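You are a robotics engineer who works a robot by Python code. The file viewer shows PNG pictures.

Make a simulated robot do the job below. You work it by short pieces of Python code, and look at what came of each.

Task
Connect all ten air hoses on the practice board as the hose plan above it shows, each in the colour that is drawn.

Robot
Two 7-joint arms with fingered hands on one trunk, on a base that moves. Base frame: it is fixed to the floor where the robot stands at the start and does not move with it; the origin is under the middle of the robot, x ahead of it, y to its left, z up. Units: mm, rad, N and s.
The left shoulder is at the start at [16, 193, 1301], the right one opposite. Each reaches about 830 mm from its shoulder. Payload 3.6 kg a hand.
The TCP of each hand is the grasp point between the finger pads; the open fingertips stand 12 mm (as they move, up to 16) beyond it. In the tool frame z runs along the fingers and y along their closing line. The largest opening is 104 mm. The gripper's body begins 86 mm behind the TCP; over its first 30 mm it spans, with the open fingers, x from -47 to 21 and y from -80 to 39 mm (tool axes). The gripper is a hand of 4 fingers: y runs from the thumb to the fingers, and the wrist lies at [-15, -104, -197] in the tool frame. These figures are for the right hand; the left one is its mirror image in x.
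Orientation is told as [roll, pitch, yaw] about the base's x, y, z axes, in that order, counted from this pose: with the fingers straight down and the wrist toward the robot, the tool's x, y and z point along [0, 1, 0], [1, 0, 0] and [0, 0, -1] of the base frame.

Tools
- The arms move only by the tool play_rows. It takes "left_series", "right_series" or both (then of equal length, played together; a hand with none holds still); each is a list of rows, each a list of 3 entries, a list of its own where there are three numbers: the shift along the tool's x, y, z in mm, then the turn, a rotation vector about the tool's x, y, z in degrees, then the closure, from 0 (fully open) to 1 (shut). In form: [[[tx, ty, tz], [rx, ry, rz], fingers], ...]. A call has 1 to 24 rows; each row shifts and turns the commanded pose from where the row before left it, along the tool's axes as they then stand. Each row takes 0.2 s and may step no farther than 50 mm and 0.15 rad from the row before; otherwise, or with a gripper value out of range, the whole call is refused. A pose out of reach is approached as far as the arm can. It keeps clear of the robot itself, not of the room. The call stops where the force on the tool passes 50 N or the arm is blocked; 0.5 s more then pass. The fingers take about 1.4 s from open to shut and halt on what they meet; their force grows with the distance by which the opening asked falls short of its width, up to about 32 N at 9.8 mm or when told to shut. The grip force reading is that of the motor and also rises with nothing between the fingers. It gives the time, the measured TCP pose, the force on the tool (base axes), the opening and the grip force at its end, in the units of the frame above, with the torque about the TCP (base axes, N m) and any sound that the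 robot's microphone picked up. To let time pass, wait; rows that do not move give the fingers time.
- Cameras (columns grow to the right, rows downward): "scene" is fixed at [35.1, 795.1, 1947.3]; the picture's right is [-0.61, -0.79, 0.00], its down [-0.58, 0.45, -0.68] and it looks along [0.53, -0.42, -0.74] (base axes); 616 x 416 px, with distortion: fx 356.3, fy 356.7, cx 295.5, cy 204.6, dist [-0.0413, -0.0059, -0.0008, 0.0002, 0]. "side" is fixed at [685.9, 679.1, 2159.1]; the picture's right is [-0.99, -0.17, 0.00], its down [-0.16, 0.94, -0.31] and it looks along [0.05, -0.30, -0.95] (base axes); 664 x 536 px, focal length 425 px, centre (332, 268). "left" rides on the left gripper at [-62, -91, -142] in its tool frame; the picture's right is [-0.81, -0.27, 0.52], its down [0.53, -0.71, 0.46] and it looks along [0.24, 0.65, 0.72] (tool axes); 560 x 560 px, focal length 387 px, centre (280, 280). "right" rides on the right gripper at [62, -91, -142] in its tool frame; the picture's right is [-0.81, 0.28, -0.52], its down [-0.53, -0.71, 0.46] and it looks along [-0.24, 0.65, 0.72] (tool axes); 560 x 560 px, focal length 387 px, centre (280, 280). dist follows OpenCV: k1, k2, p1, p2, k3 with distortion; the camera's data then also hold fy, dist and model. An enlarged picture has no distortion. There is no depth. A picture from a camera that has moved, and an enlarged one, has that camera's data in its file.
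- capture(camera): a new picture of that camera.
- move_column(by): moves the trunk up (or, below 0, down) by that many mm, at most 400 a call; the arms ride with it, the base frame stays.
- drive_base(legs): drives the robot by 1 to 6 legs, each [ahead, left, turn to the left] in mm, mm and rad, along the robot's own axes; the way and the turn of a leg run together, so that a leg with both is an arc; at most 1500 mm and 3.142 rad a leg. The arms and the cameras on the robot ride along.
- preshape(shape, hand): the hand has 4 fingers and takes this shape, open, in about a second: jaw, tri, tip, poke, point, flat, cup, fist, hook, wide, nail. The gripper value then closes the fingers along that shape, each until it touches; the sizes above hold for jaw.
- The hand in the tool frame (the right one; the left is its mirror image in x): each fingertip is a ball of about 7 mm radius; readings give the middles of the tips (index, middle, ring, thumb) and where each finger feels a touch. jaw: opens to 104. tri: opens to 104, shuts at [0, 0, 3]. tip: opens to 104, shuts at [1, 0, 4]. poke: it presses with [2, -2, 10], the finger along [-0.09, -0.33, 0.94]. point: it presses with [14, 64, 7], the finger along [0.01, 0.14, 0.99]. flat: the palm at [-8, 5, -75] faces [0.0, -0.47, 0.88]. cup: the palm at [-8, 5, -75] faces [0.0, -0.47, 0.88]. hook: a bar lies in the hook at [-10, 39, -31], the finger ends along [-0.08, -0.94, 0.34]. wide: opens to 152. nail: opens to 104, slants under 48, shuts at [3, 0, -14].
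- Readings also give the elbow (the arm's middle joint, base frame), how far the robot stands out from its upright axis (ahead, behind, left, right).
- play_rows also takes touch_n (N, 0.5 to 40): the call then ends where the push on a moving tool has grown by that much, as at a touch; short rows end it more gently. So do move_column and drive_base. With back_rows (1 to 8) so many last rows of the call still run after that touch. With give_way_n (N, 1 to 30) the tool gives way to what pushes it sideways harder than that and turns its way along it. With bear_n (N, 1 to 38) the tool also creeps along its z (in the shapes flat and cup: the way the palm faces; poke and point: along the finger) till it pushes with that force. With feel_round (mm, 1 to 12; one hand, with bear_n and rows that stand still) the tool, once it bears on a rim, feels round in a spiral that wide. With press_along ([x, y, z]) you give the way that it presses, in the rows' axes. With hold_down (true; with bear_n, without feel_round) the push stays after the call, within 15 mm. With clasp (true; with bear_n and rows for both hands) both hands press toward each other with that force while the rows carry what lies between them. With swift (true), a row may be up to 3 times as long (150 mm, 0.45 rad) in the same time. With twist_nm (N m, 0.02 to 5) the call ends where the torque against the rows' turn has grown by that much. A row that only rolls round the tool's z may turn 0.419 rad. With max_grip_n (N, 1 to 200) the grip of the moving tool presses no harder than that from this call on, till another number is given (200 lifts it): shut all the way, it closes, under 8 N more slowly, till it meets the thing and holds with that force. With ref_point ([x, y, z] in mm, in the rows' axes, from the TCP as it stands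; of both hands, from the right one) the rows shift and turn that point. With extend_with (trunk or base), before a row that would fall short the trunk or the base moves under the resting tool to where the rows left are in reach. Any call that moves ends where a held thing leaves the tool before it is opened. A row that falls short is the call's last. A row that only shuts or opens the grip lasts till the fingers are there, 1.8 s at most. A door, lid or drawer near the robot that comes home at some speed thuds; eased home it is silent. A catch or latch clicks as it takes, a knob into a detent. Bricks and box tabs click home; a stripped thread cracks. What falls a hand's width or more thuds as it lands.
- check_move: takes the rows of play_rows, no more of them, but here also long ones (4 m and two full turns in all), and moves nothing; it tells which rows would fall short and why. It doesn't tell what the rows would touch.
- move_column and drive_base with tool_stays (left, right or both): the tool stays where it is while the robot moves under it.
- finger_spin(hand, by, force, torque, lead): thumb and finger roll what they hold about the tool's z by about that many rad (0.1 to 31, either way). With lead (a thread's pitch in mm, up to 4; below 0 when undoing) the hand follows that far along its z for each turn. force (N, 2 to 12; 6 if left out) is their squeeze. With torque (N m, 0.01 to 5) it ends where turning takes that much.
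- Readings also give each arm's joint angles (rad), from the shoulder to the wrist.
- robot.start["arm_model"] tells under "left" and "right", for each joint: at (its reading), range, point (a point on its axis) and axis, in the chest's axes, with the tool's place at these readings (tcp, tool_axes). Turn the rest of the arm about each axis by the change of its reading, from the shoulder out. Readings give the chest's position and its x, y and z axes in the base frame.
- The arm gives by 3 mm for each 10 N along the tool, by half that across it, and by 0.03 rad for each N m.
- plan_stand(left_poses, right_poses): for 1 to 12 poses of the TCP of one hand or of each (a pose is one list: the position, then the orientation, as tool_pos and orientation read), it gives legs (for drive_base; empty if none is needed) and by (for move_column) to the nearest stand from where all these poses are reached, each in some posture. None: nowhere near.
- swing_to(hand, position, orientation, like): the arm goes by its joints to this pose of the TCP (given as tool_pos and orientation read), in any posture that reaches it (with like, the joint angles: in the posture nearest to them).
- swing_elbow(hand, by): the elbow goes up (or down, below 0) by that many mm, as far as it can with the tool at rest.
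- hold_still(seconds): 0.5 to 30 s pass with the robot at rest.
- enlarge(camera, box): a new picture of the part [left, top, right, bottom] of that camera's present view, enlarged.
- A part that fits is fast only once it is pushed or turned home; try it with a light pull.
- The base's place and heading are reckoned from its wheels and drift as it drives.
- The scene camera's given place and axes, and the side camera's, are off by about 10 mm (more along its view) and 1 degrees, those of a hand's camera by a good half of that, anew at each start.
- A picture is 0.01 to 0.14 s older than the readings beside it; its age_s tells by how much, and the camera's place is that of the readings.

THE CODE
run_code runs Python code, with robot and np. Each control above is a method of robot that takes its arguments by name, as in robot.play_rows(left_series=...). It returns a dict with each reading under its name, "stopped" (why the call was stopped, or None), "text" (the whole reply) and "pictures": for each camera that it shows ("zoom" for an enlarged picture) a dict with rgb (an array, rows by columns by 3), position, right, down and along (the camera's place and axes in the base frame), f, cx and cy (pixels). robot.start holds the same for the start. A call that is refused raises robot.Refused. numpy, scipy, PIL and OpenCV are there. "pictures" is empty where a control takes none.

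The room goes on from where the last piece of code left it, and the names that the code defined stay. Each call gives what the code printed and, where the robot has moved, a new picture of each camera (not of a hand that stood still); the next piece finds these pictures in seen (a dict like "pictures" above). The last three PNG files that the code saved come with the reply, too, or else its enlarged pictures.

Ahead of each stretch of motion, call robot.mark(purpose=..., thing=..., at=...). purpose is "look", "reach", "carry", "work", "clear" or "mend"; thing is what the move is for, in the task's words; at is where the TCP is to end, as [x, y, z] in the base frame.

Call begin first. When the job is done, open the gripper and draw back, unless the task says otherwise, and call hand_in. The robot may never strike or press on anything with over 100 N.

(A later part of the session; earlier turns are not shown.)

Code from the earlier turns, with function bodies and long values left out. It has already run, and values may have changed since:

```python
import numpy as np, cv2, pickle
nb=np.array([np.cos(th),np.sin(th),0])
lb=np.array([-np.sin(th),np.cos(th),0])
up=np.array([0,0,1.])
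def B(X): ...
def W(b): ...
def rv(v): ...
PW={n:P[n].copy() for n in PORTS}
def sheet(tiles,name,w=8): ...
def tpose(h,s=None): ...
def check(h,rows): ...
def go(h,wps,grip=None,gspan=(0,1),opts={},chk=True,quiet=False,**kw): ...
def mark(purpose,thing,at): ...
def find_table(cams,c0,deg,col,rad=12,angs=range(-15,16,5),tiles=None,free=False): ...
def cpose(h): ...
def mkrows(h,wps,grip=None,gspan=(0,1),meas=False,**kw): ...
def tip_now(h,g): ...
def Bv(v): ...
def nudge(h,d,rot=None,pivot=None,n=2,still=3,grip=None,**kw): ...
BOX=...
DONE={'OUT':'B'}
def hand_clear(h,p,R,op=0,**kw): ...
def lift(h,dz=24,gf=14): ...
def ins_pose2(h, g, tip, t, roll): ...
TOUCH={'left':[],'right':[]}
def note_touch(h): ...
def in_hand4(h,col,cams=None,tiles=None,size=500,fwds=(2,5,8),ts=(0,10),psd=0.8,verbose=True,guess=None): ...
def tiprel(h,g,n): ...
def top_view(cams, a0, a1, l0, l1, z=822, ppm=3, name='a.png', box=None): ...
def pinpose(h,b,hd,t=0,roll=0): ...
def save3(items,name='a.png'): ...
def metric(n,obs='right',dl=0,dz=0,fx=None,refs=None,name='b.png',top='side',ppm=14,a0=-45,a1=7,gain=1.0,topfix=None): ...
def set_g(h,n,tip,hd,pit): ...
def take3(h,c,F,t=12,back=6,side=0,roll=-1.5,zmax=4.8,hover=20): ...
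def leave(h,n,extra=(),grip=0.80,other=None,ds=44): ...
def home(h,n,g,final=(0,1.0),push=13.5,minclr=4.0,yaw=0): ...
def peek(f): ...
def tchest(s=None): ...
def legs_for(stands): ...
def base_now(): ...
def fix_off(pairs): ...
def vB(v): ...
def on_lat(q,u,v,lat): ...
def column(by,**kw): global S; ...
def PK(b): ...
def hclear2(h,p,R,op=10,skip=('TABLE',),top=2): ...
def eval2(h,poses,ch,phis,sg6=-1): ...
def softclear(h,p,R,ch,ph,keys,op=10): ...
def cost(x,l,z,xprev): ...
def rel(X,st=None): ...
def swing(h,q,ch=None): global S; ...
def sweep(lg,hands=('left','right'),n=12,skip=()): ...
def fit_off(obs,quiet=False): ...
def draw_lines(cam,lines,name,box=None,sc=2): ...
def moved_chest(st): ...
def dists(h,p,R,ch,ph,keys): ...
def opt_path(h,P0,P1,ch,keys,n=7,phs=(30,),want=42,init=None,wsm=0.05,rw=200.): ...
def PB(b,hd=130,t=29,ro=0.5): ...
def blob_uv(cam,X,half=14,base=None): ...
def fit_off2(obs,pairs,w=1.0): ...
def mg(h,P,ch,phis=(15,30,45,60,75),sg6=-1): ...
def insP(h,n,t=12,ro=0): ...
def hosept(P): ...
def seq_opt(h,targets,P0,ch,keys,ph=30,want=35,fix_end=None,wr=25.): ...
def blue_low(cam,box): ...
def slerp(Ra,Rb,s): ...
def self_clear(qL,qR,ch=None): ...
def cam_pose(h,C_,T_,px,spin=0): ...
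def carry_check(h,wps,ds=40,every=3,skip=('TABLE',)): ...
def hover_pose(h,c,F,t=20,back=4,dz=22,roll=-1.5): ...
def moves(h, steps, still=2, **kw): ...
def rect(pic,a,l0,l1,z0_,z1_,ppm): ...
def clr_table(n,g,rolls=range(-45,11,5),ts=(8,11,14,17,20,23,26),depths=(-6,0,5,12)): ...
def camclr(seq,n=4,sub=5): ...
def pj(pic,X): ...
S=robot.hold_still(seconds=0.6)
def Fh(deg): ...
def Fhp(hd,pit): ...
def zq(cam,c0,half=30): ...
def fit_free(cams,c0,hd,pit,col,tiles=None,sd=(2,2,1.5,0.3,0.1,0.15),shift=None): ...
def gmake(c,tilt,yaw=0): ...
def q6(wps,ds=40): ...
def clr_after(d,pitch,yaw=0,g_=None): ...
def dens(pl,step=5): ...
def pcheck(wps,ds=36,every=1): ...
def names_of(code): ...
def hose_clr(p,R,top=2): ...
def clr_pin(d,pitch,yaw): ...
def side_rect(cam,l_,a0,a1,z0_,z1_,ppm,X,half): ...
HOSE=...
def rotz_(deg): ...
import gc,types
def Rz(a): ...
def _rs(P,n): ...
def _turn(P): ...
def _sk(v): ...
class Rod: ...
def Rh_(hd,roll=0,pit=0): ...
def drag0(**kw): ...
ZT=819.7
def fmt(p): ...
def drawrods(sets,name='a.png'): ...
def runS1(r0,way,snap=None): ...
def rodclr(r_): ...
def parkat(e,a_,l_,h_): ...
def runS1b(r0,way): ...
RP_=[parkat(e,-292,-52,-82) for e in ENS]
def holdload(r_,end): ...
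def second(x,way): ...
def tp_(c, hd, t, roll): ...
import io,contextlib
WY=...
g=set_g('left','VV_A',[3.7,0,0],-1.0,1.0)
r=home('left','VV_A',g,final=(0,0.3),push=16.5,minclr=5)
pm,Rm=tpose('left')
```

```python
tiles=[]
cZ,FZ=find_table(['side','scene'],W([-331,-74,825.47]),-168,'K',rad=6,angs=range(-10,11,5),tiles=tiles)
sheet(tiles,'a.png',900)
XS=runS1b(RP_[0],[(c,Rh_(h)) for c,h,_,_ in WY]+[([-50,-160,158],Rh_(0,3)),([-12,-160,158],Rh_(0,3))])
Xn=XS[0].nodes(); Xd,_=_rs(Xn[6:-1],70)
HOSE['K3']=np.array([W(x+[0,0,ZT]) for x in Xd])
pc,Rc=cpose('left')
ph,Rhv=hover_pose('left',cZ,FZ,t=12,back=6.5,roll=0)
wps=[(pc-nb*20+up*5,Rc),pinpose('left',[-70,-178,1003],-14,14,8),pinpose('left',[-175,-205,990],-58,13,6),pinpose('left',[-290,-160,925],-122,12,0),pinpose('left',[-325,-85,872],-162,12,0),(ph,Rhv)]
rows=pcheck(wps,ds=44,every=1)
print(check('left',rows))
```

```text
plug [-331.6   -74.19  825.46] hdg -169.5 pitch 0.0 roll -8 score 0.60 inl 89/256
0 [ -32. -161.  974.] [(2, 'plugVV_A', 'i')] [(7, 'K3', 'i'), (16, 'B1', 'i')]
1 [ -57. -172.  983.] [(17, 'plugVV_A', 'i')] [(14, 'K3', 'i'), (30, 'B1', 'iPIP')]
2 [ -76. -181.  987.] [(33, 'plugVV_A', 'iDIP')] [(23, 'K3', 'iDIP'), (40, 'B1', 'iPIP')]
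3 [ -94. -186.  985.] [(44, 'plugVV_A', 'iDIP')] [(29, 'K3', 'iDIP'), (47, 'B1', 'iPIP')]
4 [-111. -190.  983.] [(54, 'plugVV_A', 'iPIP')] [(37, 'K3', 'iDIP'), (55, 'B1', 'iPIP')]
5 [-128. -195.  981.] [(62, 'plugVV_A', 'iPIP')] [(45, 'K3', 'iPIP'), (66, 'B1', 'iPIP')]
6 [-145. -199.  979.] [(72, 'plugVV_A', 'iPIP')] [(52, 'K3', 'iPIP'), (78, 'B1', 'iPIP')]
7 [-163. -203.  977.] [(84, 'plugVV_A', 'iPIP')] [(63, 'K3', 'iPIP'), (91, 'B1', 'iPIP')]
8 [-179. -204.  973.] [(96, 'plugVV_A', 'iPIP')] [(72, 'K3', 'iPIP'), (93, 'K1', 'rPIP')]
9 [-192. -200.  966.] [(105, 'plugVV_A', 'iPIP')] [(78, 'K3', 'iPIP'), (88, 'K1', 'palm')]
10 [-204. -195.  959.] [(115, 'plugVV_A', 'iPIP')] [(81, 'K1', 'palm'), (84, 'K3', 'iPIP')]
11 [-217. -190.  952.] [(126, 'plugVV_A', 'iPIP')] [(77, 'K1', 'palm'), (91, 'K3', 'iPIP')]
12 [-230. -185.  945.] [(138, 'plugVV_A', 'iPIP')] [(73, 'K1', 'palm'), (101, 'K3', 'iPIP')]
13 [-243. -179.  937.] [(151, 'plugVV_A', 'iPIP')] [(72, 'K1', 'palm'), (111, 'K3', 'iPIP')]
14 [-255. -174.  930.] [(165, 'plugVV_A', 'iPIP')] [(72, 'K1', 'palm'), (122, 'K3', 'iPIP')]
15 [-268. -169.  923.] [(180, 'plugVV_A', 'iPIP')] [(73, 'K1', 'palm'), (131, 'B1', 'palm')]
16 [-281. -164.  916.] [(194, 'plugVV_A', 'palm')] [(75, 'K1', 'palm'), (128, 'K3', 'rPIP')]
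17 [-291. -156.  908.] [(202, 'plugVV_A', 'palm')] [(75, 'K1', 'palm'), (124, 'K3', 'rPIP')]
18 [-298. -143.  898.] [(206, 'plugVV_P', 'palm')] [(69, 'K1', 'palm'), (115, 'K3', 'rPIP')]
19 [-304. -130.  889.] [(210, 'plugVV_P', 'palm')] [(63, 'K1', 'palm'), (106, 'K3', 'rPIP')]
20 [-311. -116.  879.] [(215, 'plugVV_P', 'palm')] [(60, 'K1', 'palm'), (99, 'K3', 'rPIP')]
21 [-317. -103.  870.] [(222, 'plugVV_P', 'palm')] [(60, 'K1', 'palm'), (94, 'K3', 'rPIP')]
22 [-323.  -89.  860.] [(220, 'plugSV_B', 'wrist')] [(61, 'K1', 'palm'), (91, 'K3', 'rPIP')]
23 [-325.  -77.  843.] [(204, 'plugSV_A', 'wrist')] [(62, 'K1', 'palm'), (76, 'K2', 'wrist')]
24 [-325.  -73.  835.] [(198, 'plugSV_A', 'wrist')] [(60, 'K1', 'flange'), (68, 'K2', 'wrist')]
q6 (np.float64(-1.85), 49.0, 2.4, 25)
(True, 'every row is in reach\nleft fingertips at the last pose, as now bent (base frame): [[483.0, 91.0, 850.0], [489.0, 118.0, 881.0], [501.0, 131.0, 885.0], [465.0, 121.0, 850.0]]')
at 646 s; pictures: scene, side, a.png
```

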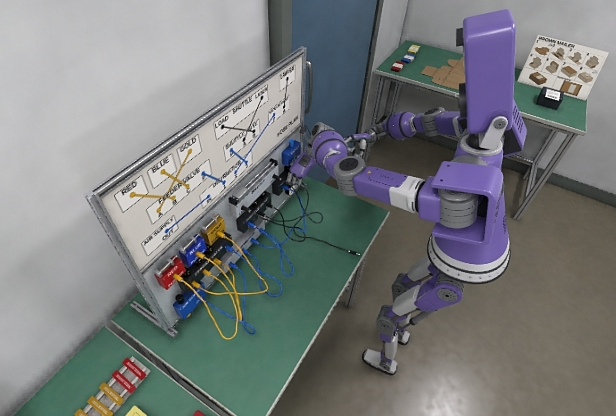

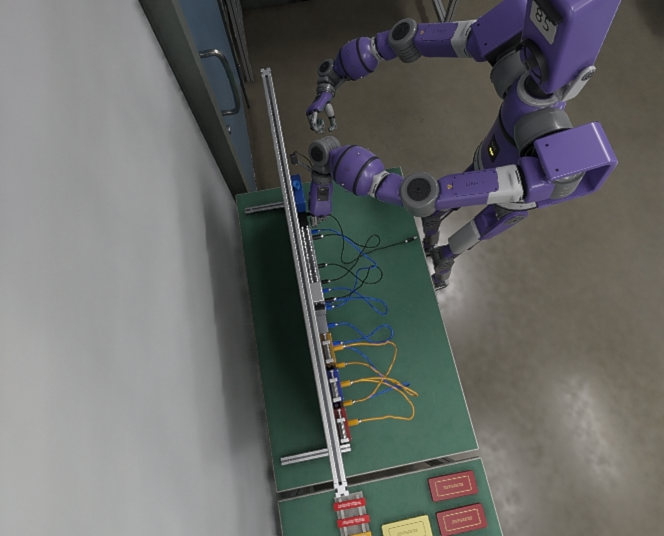

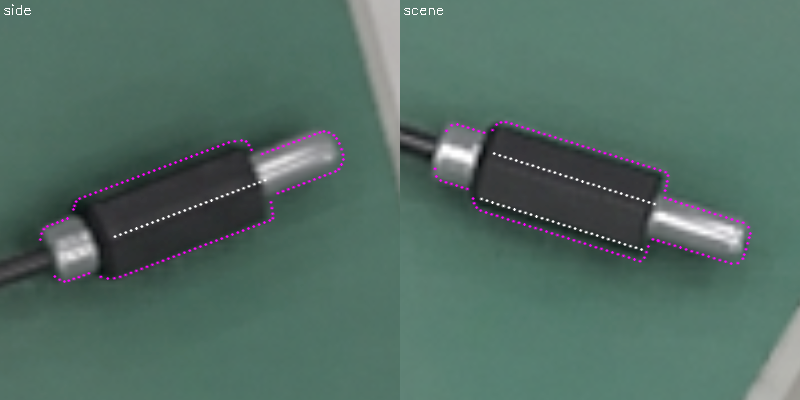

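```python
f_=io.StringIO()
with contextlib.redirect_stdout(f_):
    _=carry_check('left',wps,ds=44,every=1)
print('\n'.join(l[:75]+l[l.find(' el'):] for l in f_.getvalue().splitlines()))
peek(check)
r=robot.check_move(left_series=rows[:24]); print(r['text'][:600])
```

```text
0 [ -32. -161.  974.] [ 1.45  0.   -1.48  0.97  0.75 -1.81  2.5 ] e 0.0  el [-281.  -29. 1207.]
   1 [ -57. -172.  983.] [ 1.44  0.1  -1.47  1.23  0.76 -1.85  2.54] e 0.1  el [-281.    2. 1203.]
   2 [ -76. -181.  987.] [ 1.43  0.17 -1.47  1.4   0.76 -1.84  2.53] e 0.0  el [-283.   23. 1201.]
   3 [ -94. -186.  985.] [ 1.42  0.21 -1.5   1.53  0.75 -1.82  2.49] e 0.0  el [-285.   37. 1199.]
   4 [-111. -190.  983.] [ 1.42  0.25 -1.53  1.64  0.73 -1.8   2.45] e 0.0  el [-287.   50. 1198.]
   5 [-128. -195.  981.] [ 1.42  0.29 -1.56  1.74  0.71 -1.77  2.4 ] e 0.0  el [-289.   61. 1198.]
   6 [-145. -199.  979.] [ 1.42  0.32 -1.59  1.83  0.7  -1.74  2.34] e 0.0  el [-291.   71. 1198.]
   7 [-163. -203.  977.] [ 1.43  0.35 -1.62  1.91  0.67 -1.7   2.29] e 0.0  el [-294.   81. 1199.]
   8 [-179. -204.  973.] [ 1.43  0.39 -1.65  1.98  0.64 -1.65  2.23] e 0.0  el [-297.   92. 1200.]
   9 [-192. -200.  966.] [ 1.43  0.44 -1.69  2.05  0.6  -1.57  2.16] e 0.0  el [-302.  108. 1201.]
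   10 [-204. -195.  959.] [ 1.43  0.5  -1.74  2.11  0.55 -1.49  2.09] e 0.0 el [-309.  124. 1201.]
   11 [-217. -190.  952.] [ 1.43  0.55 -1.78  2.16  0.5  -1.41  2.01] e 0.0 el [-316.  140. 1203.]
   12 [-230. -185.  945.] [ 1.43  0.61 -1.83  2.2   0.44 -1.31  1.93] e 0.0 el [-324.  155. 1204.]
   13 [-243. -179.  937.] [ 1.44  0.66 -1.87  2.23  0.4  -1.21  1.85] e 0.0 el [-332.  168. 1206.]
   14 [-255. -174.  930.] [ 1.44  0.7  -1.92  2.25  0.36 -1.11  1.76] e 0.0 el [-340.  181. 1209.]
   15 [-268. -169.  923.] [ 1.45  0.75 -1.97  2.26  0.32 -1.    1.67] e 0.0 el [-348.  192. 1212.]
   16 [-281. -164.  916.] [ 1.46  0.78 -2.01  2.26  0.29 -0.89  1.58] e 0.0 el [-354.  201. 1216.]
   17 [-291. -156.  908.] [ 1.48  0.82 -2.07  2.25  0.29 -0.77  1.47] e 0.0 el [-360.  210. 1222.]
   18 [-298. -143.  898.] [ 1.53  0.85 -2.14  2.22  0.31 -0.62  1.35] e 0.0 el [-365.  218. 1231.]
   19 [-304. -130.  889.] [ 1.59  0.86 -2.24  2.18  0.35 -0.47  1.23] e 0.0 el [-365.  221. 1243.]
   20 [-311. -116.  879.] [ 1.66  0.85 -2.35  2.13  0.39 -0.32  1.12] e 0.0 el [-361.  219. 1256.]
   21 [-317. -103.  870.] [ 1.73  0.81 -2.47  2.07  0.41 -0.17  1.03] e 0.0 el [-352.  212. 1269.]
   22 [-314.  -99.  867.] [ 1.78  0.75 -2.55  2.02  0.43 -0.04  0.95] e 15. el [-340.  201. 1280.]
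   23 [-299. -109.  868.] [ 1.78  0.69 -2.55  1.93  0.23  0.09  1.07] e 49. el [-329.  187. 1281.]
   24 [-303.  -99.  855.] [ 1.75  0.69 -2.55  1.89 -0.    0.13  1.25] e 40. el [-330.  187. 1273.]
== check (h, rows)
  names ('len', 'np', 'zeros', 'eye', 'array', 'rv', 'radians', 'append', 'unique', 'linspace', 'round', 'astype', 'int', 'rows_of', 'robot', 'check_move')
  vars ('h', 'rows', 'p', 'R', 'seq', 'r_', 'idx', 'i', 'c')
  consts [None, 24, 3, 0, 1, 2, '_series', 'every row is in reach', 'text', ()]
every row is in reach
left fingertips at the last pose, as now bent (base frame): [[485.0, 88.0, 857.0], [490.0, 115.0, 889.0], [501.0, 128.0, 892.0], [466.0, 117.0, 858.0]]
at 646 s; pictures: scene, side
```

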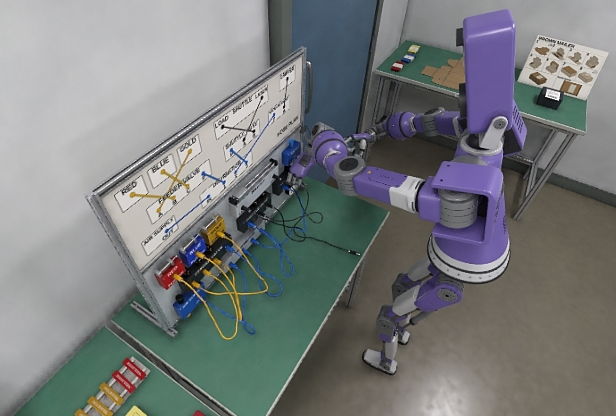

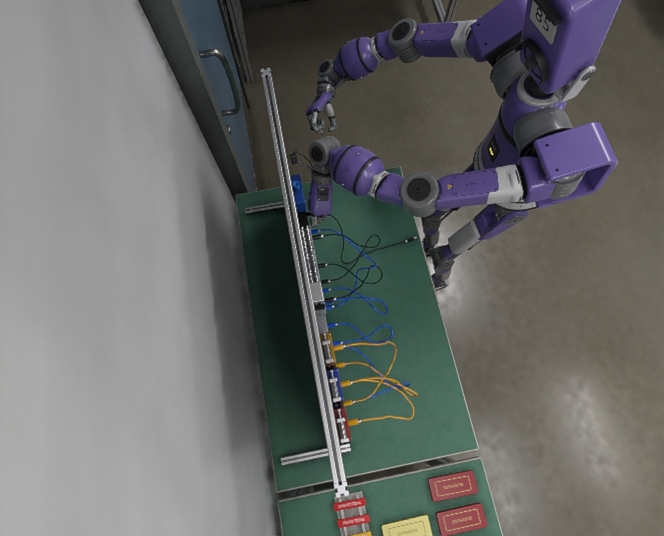

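```python
mark('reach','black hose (VACUUM VALVE A to GRIPPER), plug for GRIPPER',cZ)
r=go('left',wps,grip=0.78,gspan=(0.2,1),ds=44)
tiles=[]
cL,FL=find_table(['left'],cZ,-169.5,'K',rad=2,angs=range(-3,4,3),tiles=tiles)
print(np.round(B(cL),1))
sheet(tiles,'a.png',700)
```

```text
left t 654.0 tcp [-327.77  -74.95  835.3 ] F(a,l,z) [-0.21  0.83 -0.1 ] w 21.7 gf 0.0 tips [-3.1, 18.9, -12.5] [-3.0, -19.7, -15.2] q [ 1.07  1.   -1.66  1.89  1.61 -0.61 -0.71] el [-430.  243. 1169.] stopped: None
   | left joints allow a turn about the tool's z of: [2.967, -0.175] | stops so far: 1
   rows 25 err [-1.5 -2.6  0.1] [-0.38  0.08 -0.11]
plug [-334.16  -74.05  825.47] hdg -169.4 pitch -0.0 roll -2 score 0.28 inl 72/131
[-334.2  -74.   825.5]
at 654 s; pictures: scene, left, side, a.png
```

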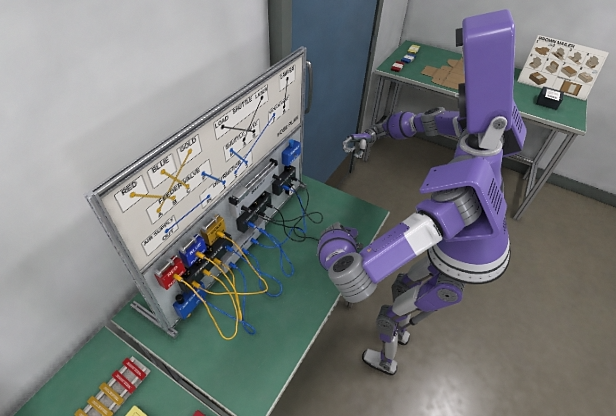

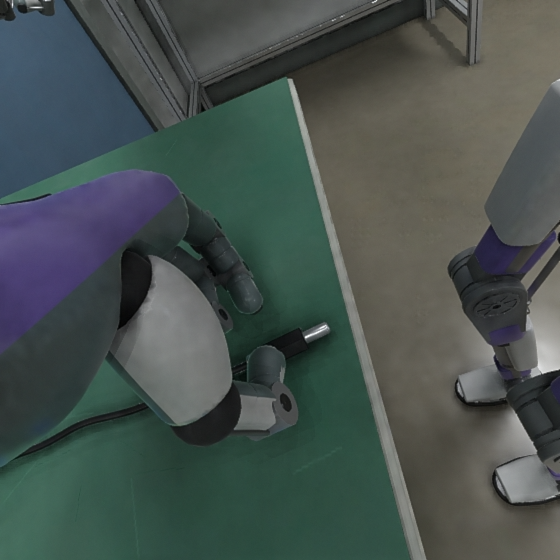

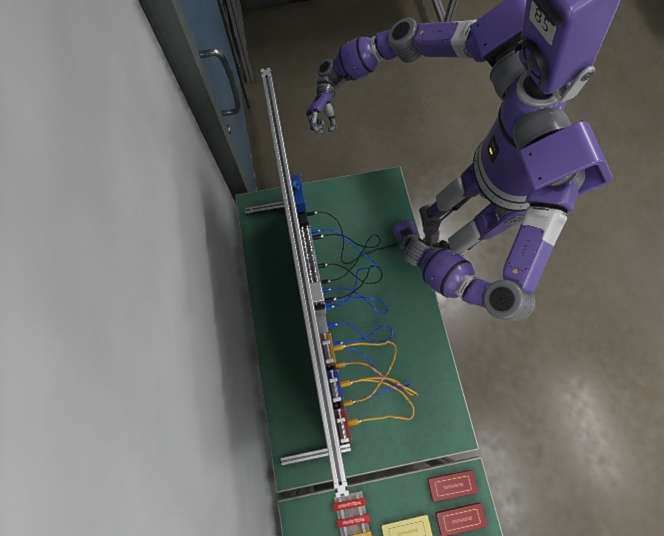

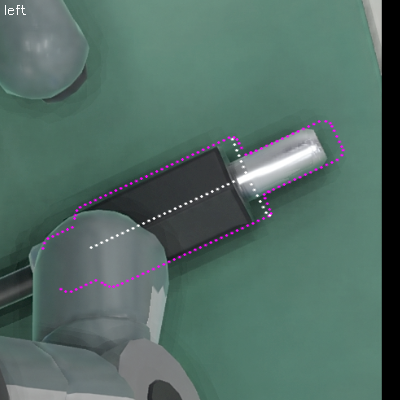

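```python
tiles=[]
cL,FL=find_table(['left'],W([-331.5,-73.6,825.47]),-169.4,'K',rad=1,angs=range(-3,4,3),tiles=tiles)
print(np.round(B(cL),1))
sheet(tiles,'a.png',500)
g=gmake(np.array([-9.3,-2.6,-8.3]),10,1)
clr_table('GRIP',g,rolls=range(10,51,5),ts=(8,11,14,17))
ch=tchest()
for roll in range(10,51,5):
    print(roll,[ (mg('left',ins_pose2('left',g,PW['GRIP']-nb*30,t,roll),ch),mg('left',ins_pose2('left',g,PW['GRIP']-nb*13,t,roll),ch),mg('left',ins_pose2('left',g,PW['GRIP']+nb*17,t,roll),ch)) for t in (9,12,15)])
```

```text
plug [-331.4   -73.32  825.47] hdg -168.8 pitch -0.0 roll 4 score 0.34 inl 77/132
[-331.4  -73.3  825.5]
roll  10: |t8  -3.1 PANEL/cam |t11   4.6 PANEL/cam |t14  12.2 GRIPB/i |t17  12.2 GRIPB/i
roll  15: |t8  -3.1 PANEL/cam |t11   4.6 PANEL/cam |t14  12.2 GRIPB/i |t17  12.2 GRIPB/i
roll  20: |t8  -3.1 PANEL/cam |t11   4.6 PANEL/cam |t14  12.2 GRIPB/i |t17  12.2 GRIPB/i
roll  25: |t8  -3.1 PANEL/cam |t11   4.6 PANEL/cam |t14  12.2 GRIPB/i |t17  12.2 GRIPB/i
roll  30: |t8  -3.1 PANEL/cam |t11   4.6 PANEL/cam |t14  12.2 GRIPB/i |t17  12.2 GRIPB/i
roll  35: |t8  -3.1 PANEL/cam |t11   4.6 PANEL/cam |t14  12.2 GRIPB/i |t17  12.2 GRIPB/i
roll  40: |t8  -3.1 PANEL/cam |t11   4.6 PANEL/cam |t14  12.2 GRIPB/i |t17  12.2 GRIPB/i
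roll  45: |t8  -3.1 PANEL/cam |t11   4.6 PANEL/cam |t14  12.2 GRIPB/i |t17  12.2 GRIPB/i
roll  50: |t8  -3.1 PANEL/cam |t11   4.6 PANEL/cam |t14  12.2 GRIPB/i |t17  12.2 GRIPB/i
10 [(-1.0, 0.02, 0.11), (-1.0, 0.03, 0.11), (-1.0, 0.04, 0.12)]
15 [(0.04, 0.08, 0.15), (0.05, 0.08, 0.16), (0.06, 0.09, 0.16)]
20 [(0.1, 0.13, 0.2), (0.11, 0.14, 0.21), (0.12, 0.15, 0.21)]
25 [(0.17, 0.2, 0.25), (0.18, 0.21, 0.26), (0.19, 0.22, 0.27)]
30 [(0.24, 0.26, 0.31), (0.25, 0.28, 0.32), (0.22, 0.27, 0.33)]
35 [(0.32, 0.33, 0.37), (0.27, 0.33, 0.39), (0.21, 0.27, 0.37)]
40 [(0.34, 0.39, 0.44), (0.27, 0.33, 0.43), (0.25, 0.28, 0.36)]
45 [(0.35, 0.4, 0.51), (0.31, 0.34, 0.44), (0.29, 0.34, 0.4)]
50 [(0.38, 0.42, 0.53), (0.36, 0.41, 0.45), (0.3, 0.35, 0.44)]
at 654 s; pictures: a.png
```

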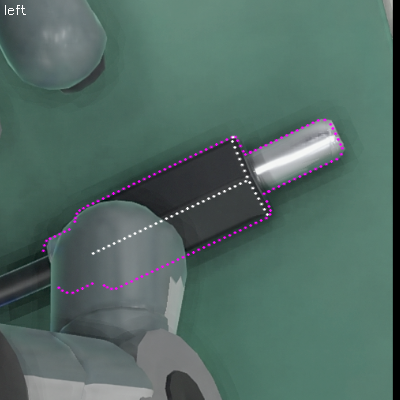

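```python
print({k:np.round(np.array(v,float)).astype(int).tolist() for k,v in BOX.items()} if isinstance(BOX,dict) else BOX)
g=gmake(np.array([-9.3,-2.6,-8.3]),13,1)
WY2=[([-318,-125,42],-142,14,0),([-288,-200,80],-100,14,0),([-225,-232,150],-62,14,10),([-135,-215,228],-30,14,24)]
wps=[tp_(*w) for w in WY2]+[ins_pose2('left',g,PW['GRIP']-nb*40-lb*6,14,32),ins_pose2('left',g,PW['GRIP']-nb*13,14,32)]
rows,seq=mkrows('left',wps+[ins_pose2('left',g,PW['GRIP']+nb*17,14,32)],ds=40); print(len(rows),check('left',rows))
p_,R_=wps[-1]; print('cam at',np.round(B(p_+R_@np.array([-62,-91,-142.]))),'wrist',np.round(B(p_+R_@np.array([15,-104,-197.]))))
save3([('scene',W([20,-180,1180]),170),('right',W([0,-180,1100]),120)],'a.png')
```

```text
{'RED': [0, 30, 407, 481, 1056, 1133], 'BLUE': [0, 30, 317, 391, 1056, 1133], 'GOLD': [0, 30, 228, 302, 1056, 1133], 'SHUT': [0, 30, -70, 170, 1056, 1130], 'GRIPB': [0, 30, -224, -136, 1056, 1112], 'CUP': [2, 24, -191, -169, 1112, 1138], 'FV': [0, 30, 210, 428, 957, 1012], 'SV': [0, 30, -19, 149, 957, 1012], 'VV': [0, 30, -191, -70, 957, 1012], 'AIR': [0, 30, 364, 474, 863, 933], 'KNOB': [2, 24, 436, 460, 933, 962], 'DIST': [0, 30, 31, 270, 859, 916], 'GAUGE': [6, 30, -193, -147, 868, 916], 'PANEL': [25, 47, -293, 533, 835, 1450], 'TABLE': [-372, 231, -360, 597, 760, 820], 'TABLE2': [-370, 231, 620, 1800, 760, 820], 'RACK': [-10, 85, 635, 935, 820, 850], 'BOXES': [-350, -60, 640, 1100, 820, 860], 'FOOTL': [0, 201, 511, 533, 820, 841], 'FOOTR': [0, 201, -293, -271, 820, 841], 'WALL': [246, 400, -390, 3000, 0, 3000], 'DFRAME': [190, 300, -460, -390, 0, 2200], 'DOOR': [203, 300, -1500, -460, 0, 2200], 'HANDLE': [140, 205, -550, -520, 1010, 1290], 'SOL400': [7, 26, 389, 411, 1012, 1040], 'SOL350': [7, 26, 339, 361, 1012, 1040], 'SOL300': [7, 26, 289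, 311, 1012, 1040], 'SOL60': [7, 26, 49, 71, 1012, 1040], 'SOL10': [7, 26, -1, 21, 1012, 1040], 'SOL-160': [7, 26, -171, -149, 1012, 1040], 'SIGN1': [35, 240, 930, 1300, 820, 900], 'SIGN2': [78, 240, 930, 1300, 900, 1000], 'SIGN3': [132, 240, 930, 1300, 1000, 1180]}
26 (True, 'every row is in reach\nleft fingertips at the last pose, as now bent (base frame): [[795.0, 136.0, 1069.0], [777.0, 126.0, 1107.0], [761.0, 119.0, 1111.0], [805.0, 107.0, 1091.0]]')
cam at [ -21. -181. 1246.] wrist [-109. -173. 1281.]
at 654 s; pictures: scene, side, a.png
```

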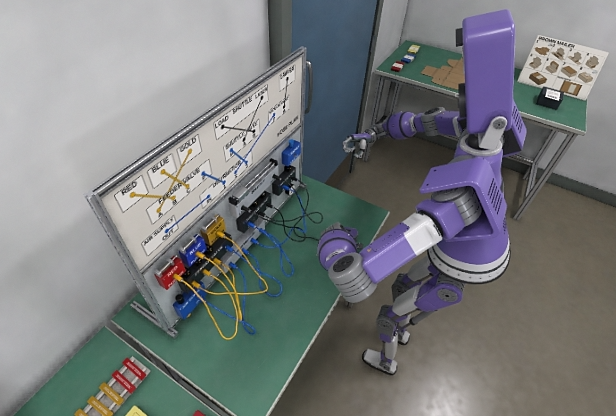

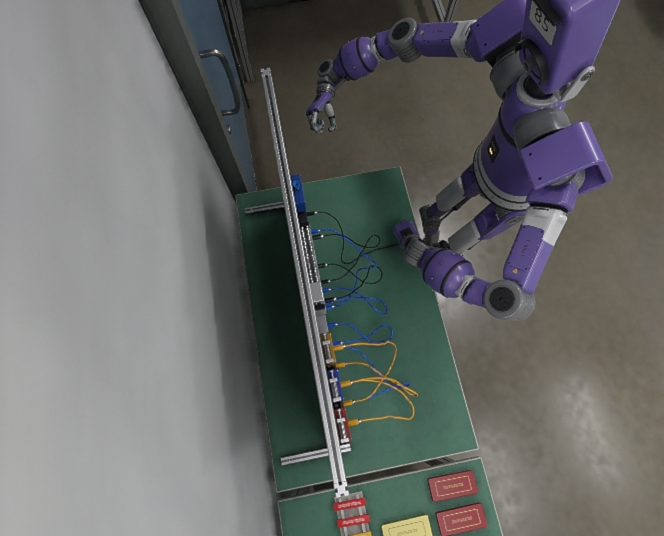

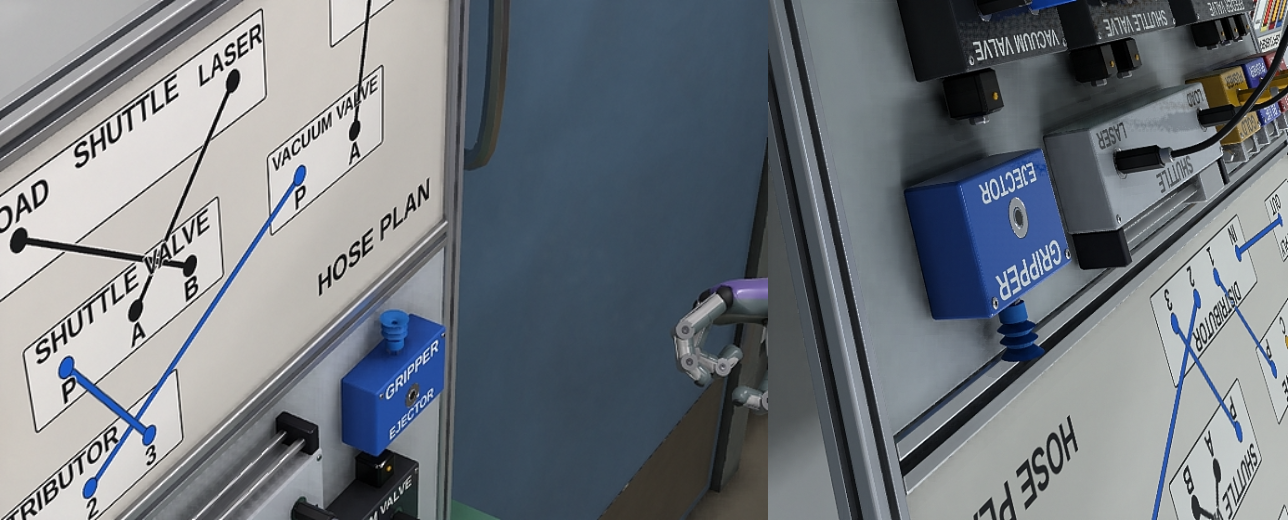

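```python
ok=take3('left',cL,FL,t=15,back=6.0,side=0,roll=0.5,hover=12)
print(ok)
```

```text
low: pinch rel [-5.9 -0.6  2.8] [-1.5, -0.5, 0.2] None
pressed: pinch rel [-5.9 -1.2  2.9] [0.06 0.12 2.24] [[2.0, 18.6, -7.6], None, None, [2.6, -22.0, -7.3]]
shut: pinch rel [-5.8 -0.9  3.1] w 9.7 gf 4.8 [-3.0, 9.9, -12.9] [-3.1, -13.7, -15.0] [[-0.3, 9.5, -10.2], None, None, [-0.8, -9.1, -10.5]]
True
at 657 s; pictures: scene, left, side
```

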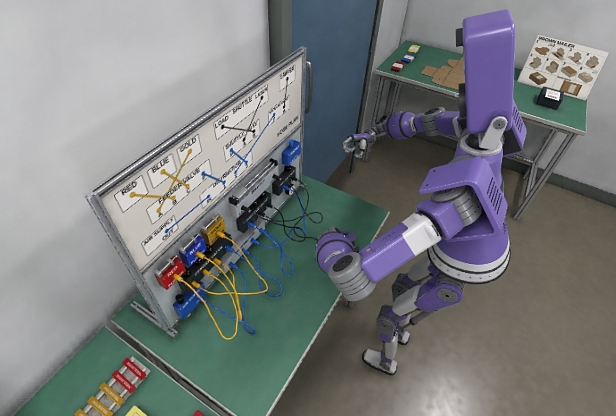

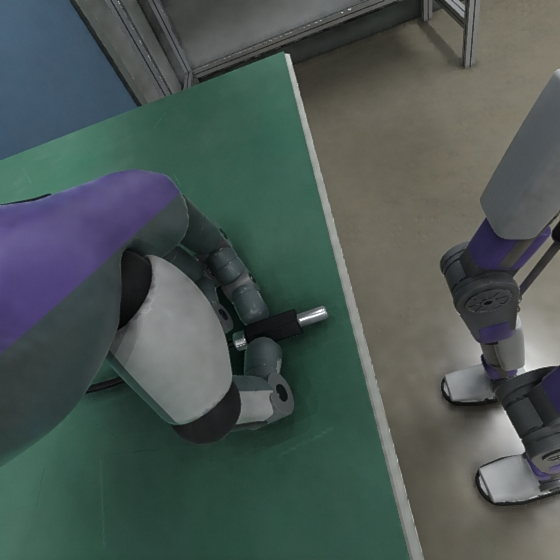

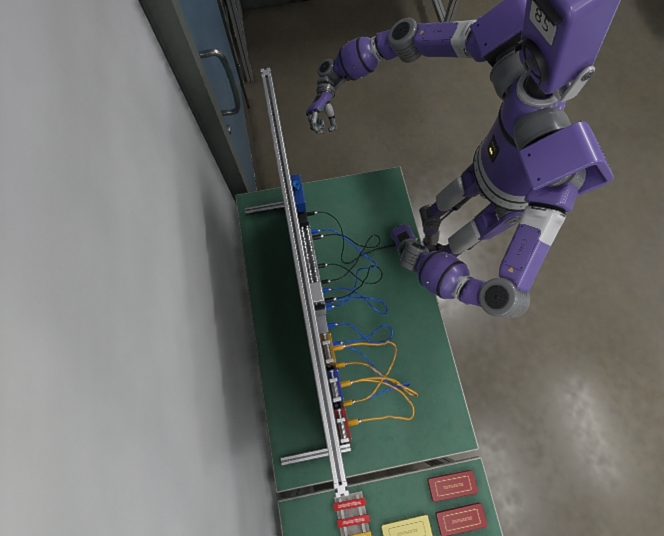

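```python
mark('carry','black hose to GRIPPER',PW['GRIP']-nb*45)
lift('left',20,gf=23)
TOUCH['left']=[];note_touch('left')
tiles=[]
g=in_hand4('left','K',cams=['left'],tiles=tiles,ts=(10,15,20))
sheet(tiles,'a.png',700)
for rp_ in RP_[:3]:
    x=runS1b(rp_,[(c,Rh_(h)) for c,h,_,_ in WY]+[([-50,-160,158],Rh_(0,3)),([-12,-160,158],Rh_(0,3))])
    y=second(x,[(c,Rh_(h,ro)) for c,h,_,ro in WY2]+[([-64,-186,258],Rh_(0,32)),([-12,-180,258],Rh_(0,32))]); print(holdload(y[0],0),y[2],[np.round(t.nodes()[12]).astype(int).tolist() for t in y[1]])
```

```text
left t 658.3 tcp [-327.41  -72.08  831.9 ] F(a,l,z) [-0.86 -0.84  0.2 ] w 5.2 gf 9.8 tips [-4.3, 8.2, -13.0] [-2.6, -12.3, -16.3] q [ 1.06  0.98 -1.64  1.85  1.67 -0.64 -0.74] el [-427.  243. 1166.] stopped: None
   | left_touch: [[-1.9, 3.9, -10.2], -, -, [-2.3, -7.9, -10.6]] | left joints allow a turn about the tool's z of: [2.793, -0.175] | stops so far: 1
in hand ['left'] seat [ -3.3  -2.  -10.4] c [-8.91 -2.27 -8.69] tip [-33.18  -1.4   -2.77] tilt 13.7 yaw 2.0 | tip world [-358.51  -76.78  842.93] hdg -167.0 pitch 0.8 score 107 inl 96/186
    runners-up [(104, 2.4), (99, 2.3), (96, 2.2), (96, 2.1), (88, 0.0)]
[ 5.2 -3.1 11.9] (44, 'B1') [[-89, -35, 11], [-98, -29, 15], [-137, -23, 39], [-168, -41, 48], [-202, -105, 53], [-219, -186, 94], [-216, -218, 147]]
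[ 4.6 -1.5 13.8] (52, 'B1') [[-93, -33, 10], [-96, -34, 9], [-131, -37, 18], [-164, -58, 28], [-201, -119, 45], [-216, -192, 90], [-208, -227, 137]]
[ 4.9 -2.6 13.2] (50, 'B1') [[-90, -33, 10], [-96, -35, 9], [-132, -34, 23], [-165, -54, 32], [-201, -116, 47], [-216, -191, 91], [-210, -225, 140]]
at 658 s; pictures: scene, left, side, a.png
```

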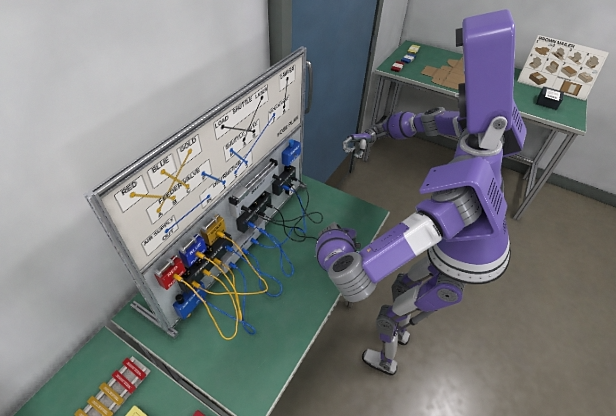

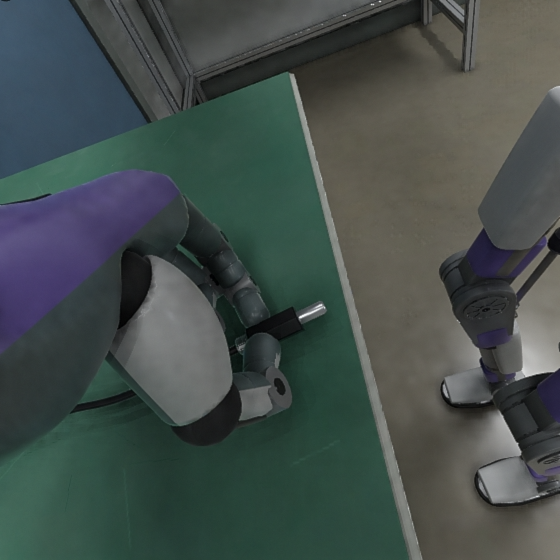

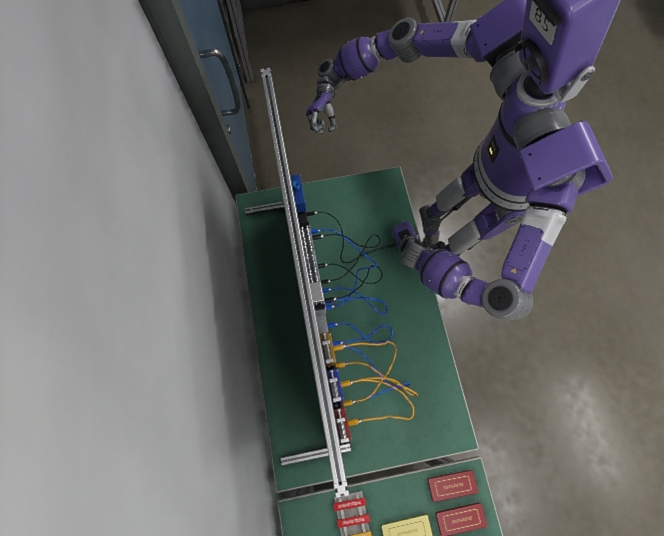

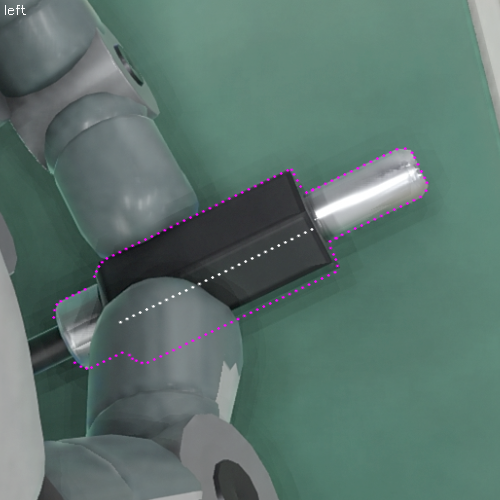

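```python
HOSE.pop('K3',None)
g=gmake(np.array([-9.0,-2.4,-8.6]),13,1.5)
wps=[tp_(*w) for w in WY2]+[ins_pose2('left',g,PW['GRIP']-nb*40-lb*6,14,32),ins_pose2('left',g,PW['GRIP']-nb*13,14,32)]
rows=pcheck(wps,ds=36,every=2); print(len(rows),check('left',rows))
print(robot.check_move(left_series=rows[:24])['text'][:300])
```

```text
0 [-325.  -78.  836.] [(197, 'plugSV_A', 'wrist')] [(57, 'K1', 'flange'), (66, 'K2', 'wrist')]
2 [-316. -105.  845.] [(220, 'plugSV_B', 'wrist')] [(60, 'K1', 'palm'), (93, 'K2', 'wrist')]
4 [-308. -131.  856.] [(218, 'plugVV_P', 'palm')] [(67, 'K1', 'palm'), (125, 'K2', 'wrist')]
6 [-299. -155.  869.] [(213, 'plugVV_P', 'palm')] [(75, 'K1', 'palm'), (145, 'B1', 'palm')]
8 [-290. -179.  882.] [(210, 'plugVV_A', 'palm')] [(88, 'K1', 'palm'), (152, 'B1', 'palm')]
10 [-276. -198.  900.] [(192, 'plugVV_A', 'iPIP')] [(95, 'K1', 'palm'), (155, 'B1', 'palm')]
12 [-255. -210.  926.] [(168, 'plugVV_A', 'iPIP')] [(99, 'K1', 'palm'), (151, 'B1', 'palm')]
14 [-234. -222.  951.] [(149, 'plugVV_A', 'iPIP')] [(107, 'K1', 'palm'), (145, 'B1', 'iPIP')]
16 [-203. -222.  982.] [(124, 'plugVV_A', 'iPIP')] [(109, 'K1', 'rPIP'), (124, 'B1', 'iPIP')]
18 [-168. -217. 1014.] [(104, 'plugVV_A', 'iPIP')] [(107, 'K1', 'iPIP'), (108, 'B1', 'iPIP')]
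20 [-133. -210. 1041.] [(95, 'plugVV_A', 'iPIP')] [(91, 'K1', 'iPIP'), (100, 'B1', 'iPIP')]
22 [ -98. -199. 1056.] [(81, 'GRIPB', 'iPIP')] [(78, 'K1', 'iPIP'), (92, 'B1', 'iPIP')]
24 [ -56. -187. 1067.] [(48, 'GRIPB', 'i')] [(69, 'K1', 'iPIP'), (88, 'B1', 'iPIP')]
25 [ -45. -184. 1067.] [(37, 'GRIPB', 'i')] [(68, 'K1', 'iPIP'), (86, 'B1', 'iPIP')]
q6 (np.float64(-1.99), 10.6, 36.7, 26)
26 (True, 'every row is in reach\nleft fingertips at the last pose, as now bent (base frame): [[774.0, 117.0, 1072.0], [749.0, 120.0, 1111.0], [732.0, 113.0, 1115.0], [778.0, 101.0, 1085.0]]')
every row is in reach
left fingertips at the last pose, as now bent (base frame): [[745.0, 96.0, 1068.0], [720.0, 100.0, 1108.0], [703.0, 94.0, 1111.0], [748.0, 79.0, 1081.0]]
at 658 s; pictures: scene, side
```

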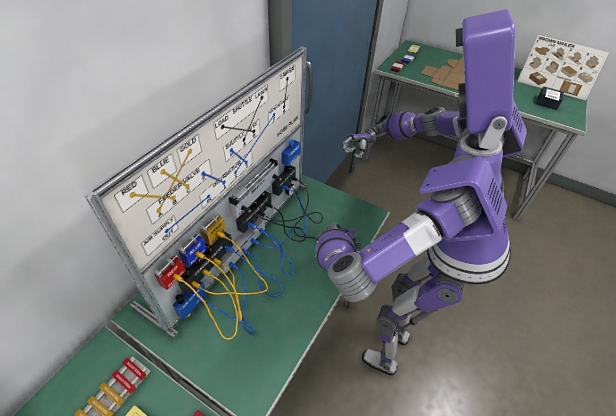

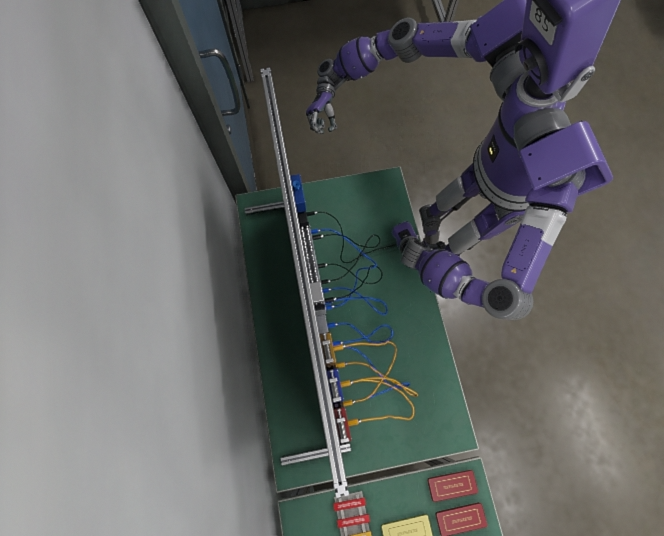

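```python
r=go('left',wps,ds=36,opts=dict(max_grip_n=24))
metric('GRIP',obs='right',refs=['GRIP'],name='b.png',ppm=18,gain=1.3)
metric('LASER',obs='right',refs=['GRIP'],name='a.png',ppm=18,gain=1.3)
print(tiprel('left',g,'GRIP'))
```

```text
left t 664.5 tcp [ -44.33 -184.57 1063.  ] F(a,l,z) [0.04 0.09 0.1 ] w 4.8 gf 10.9 tips [-4.7, 7.7, -13.4] [-2.8, -14.0, -14.6] q [ 1.41  0.22 -1.08  1.37  0.89 -1.84  2.61] el [-282.   43. 1205.] stopped: None
   | left_touch: [[-4.6, 2.8, -10.5], -, -, [-4.2, -8.3, -9.9]] | left joints allow a turn about the tool's z of: [6.283, -0.698] | stops so far: 1
   rows 26 err [ 0.4 -0.4 -4.4] [ 0.07  0.37 -0.17]
ring fix right [] [ 0. -0.  0.]
ring fix right [] [ 0. -0.  0.]
[-12.67  -0.63  -4.58]
at 665 s; pictures: scene, left, side, b.png, a.png
```

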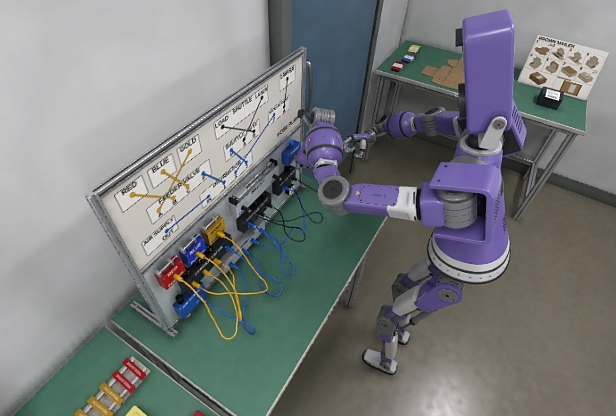

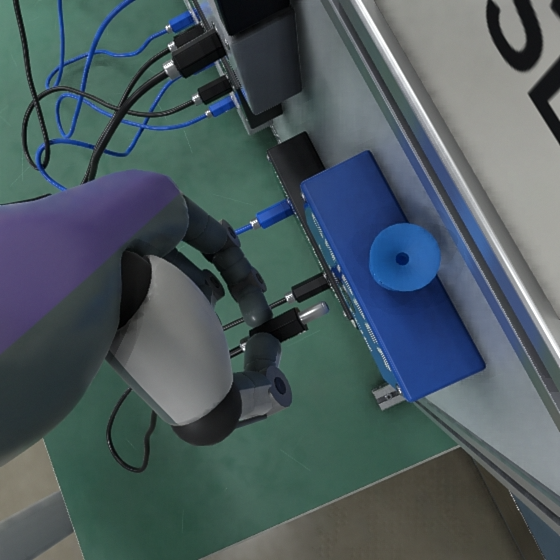

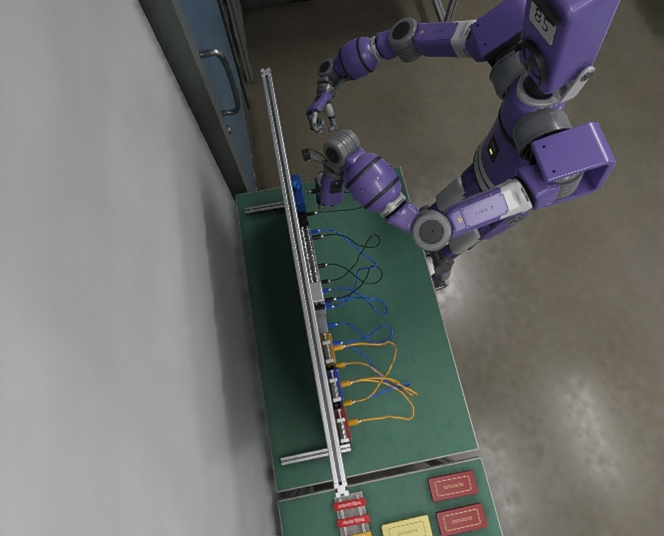

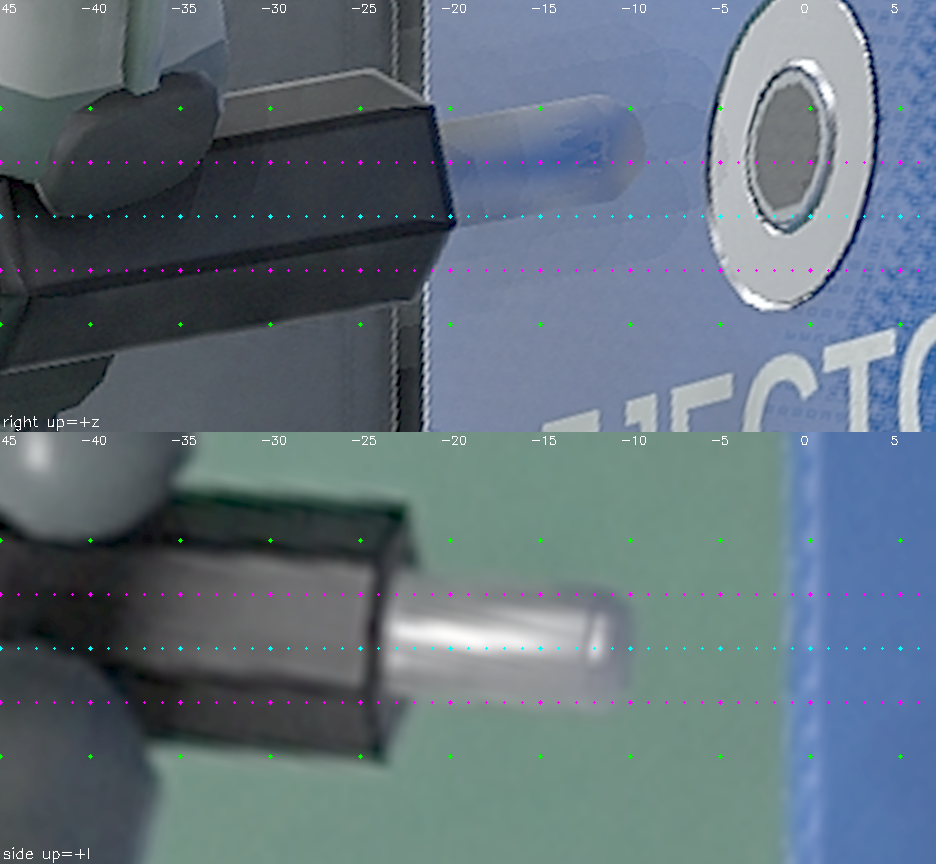

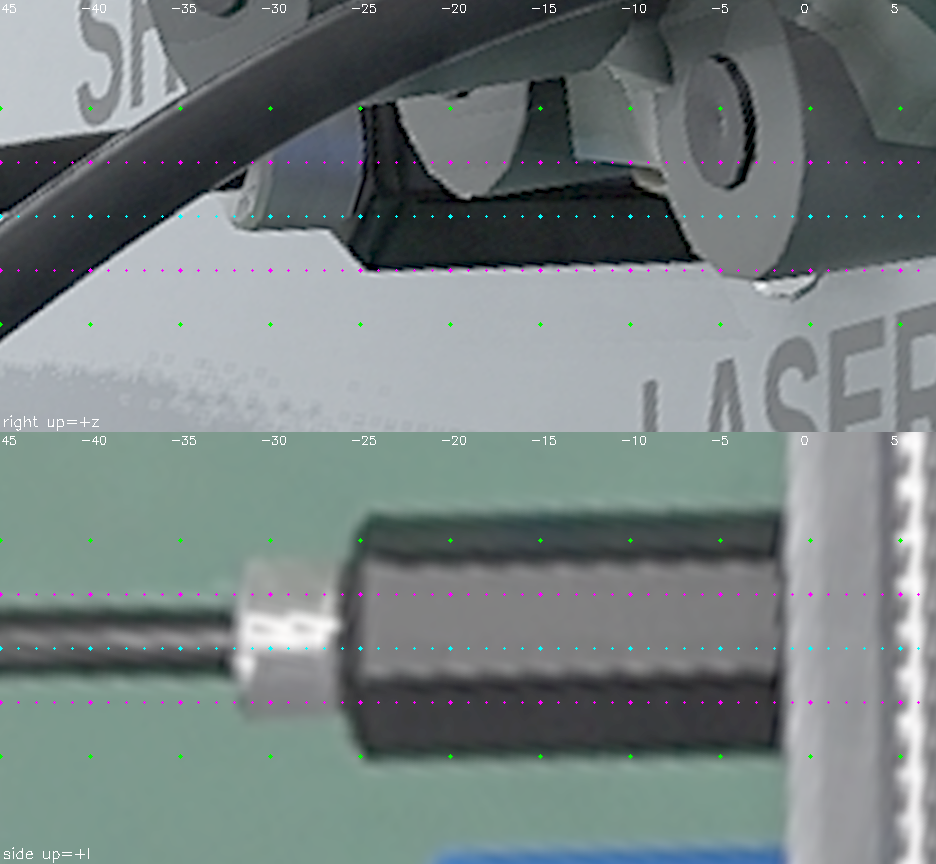

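```python
g=set_g('left','GRIP',[-9.5,-0.9,-0.3],0.5,9)
pc,Rc=cpose('left'); pm,Rm=tpose('left'); print('meas-cmd',np.round(Bv(pm-pc),1))
T_=tip_now('left',g); Rq=rv(lb*np.radians(4.5))
for d_ in (5,9.5,14): print(d_,hand_clear('left',T_+Rq@(pm-T_)+nb*d_,Rq@Rm,top=2))
mark('work','black hose plug into GRIPPER',PW['GRIP']-nb*20)
nudge('left',[5.0,0.9,-1.5],rot=[0,4.5,-0.5],pivot=T_,n=3,still=2,max_grip_n=24)
pc,Rc=cpose('left'); pm,Rm=tpose('left'); print('meas-cmd',np.round(Bv(pm-pc),1))
metric('GRIP',obs='right',refs=['GRIP'],name='b.png',ppm=18,gain=1.1)
print(tiprel('left',g,'GRIP'),S['left_joint angles'])
```

```text
meas-cmd [ 0.5 -0.2 -4.4]
5 [(17.6, 'PANEL', 'cam'), (31.2, 'GRIPB', 'th')]
9.5 [(13.1, 'PANEL', 'cam'), (26.7, 'GRIPB', 'th')]
14 [(8.6, 'PANEL', 'cam'), (22.2, 'GRIPB', 'th')]
moved [5.95 1.23 1.  ] F [ 0.34 -0.64 -0.68] gf 10.7 w 4.8 tips [-4.7, 7.7, -13.4] [-3.8, -12.1, -14.8]  []
meas-cmd [ 2.1  1.1 -4.7]
ring fix right [] [ 0. -0.  0.]
[-2.51  0.2  -2.02] [1.491, 0.208, -1.161, 1.237, 1.028, -1.806, 2.567]
at 666 s; pictures: scene, left, side, b.png
```

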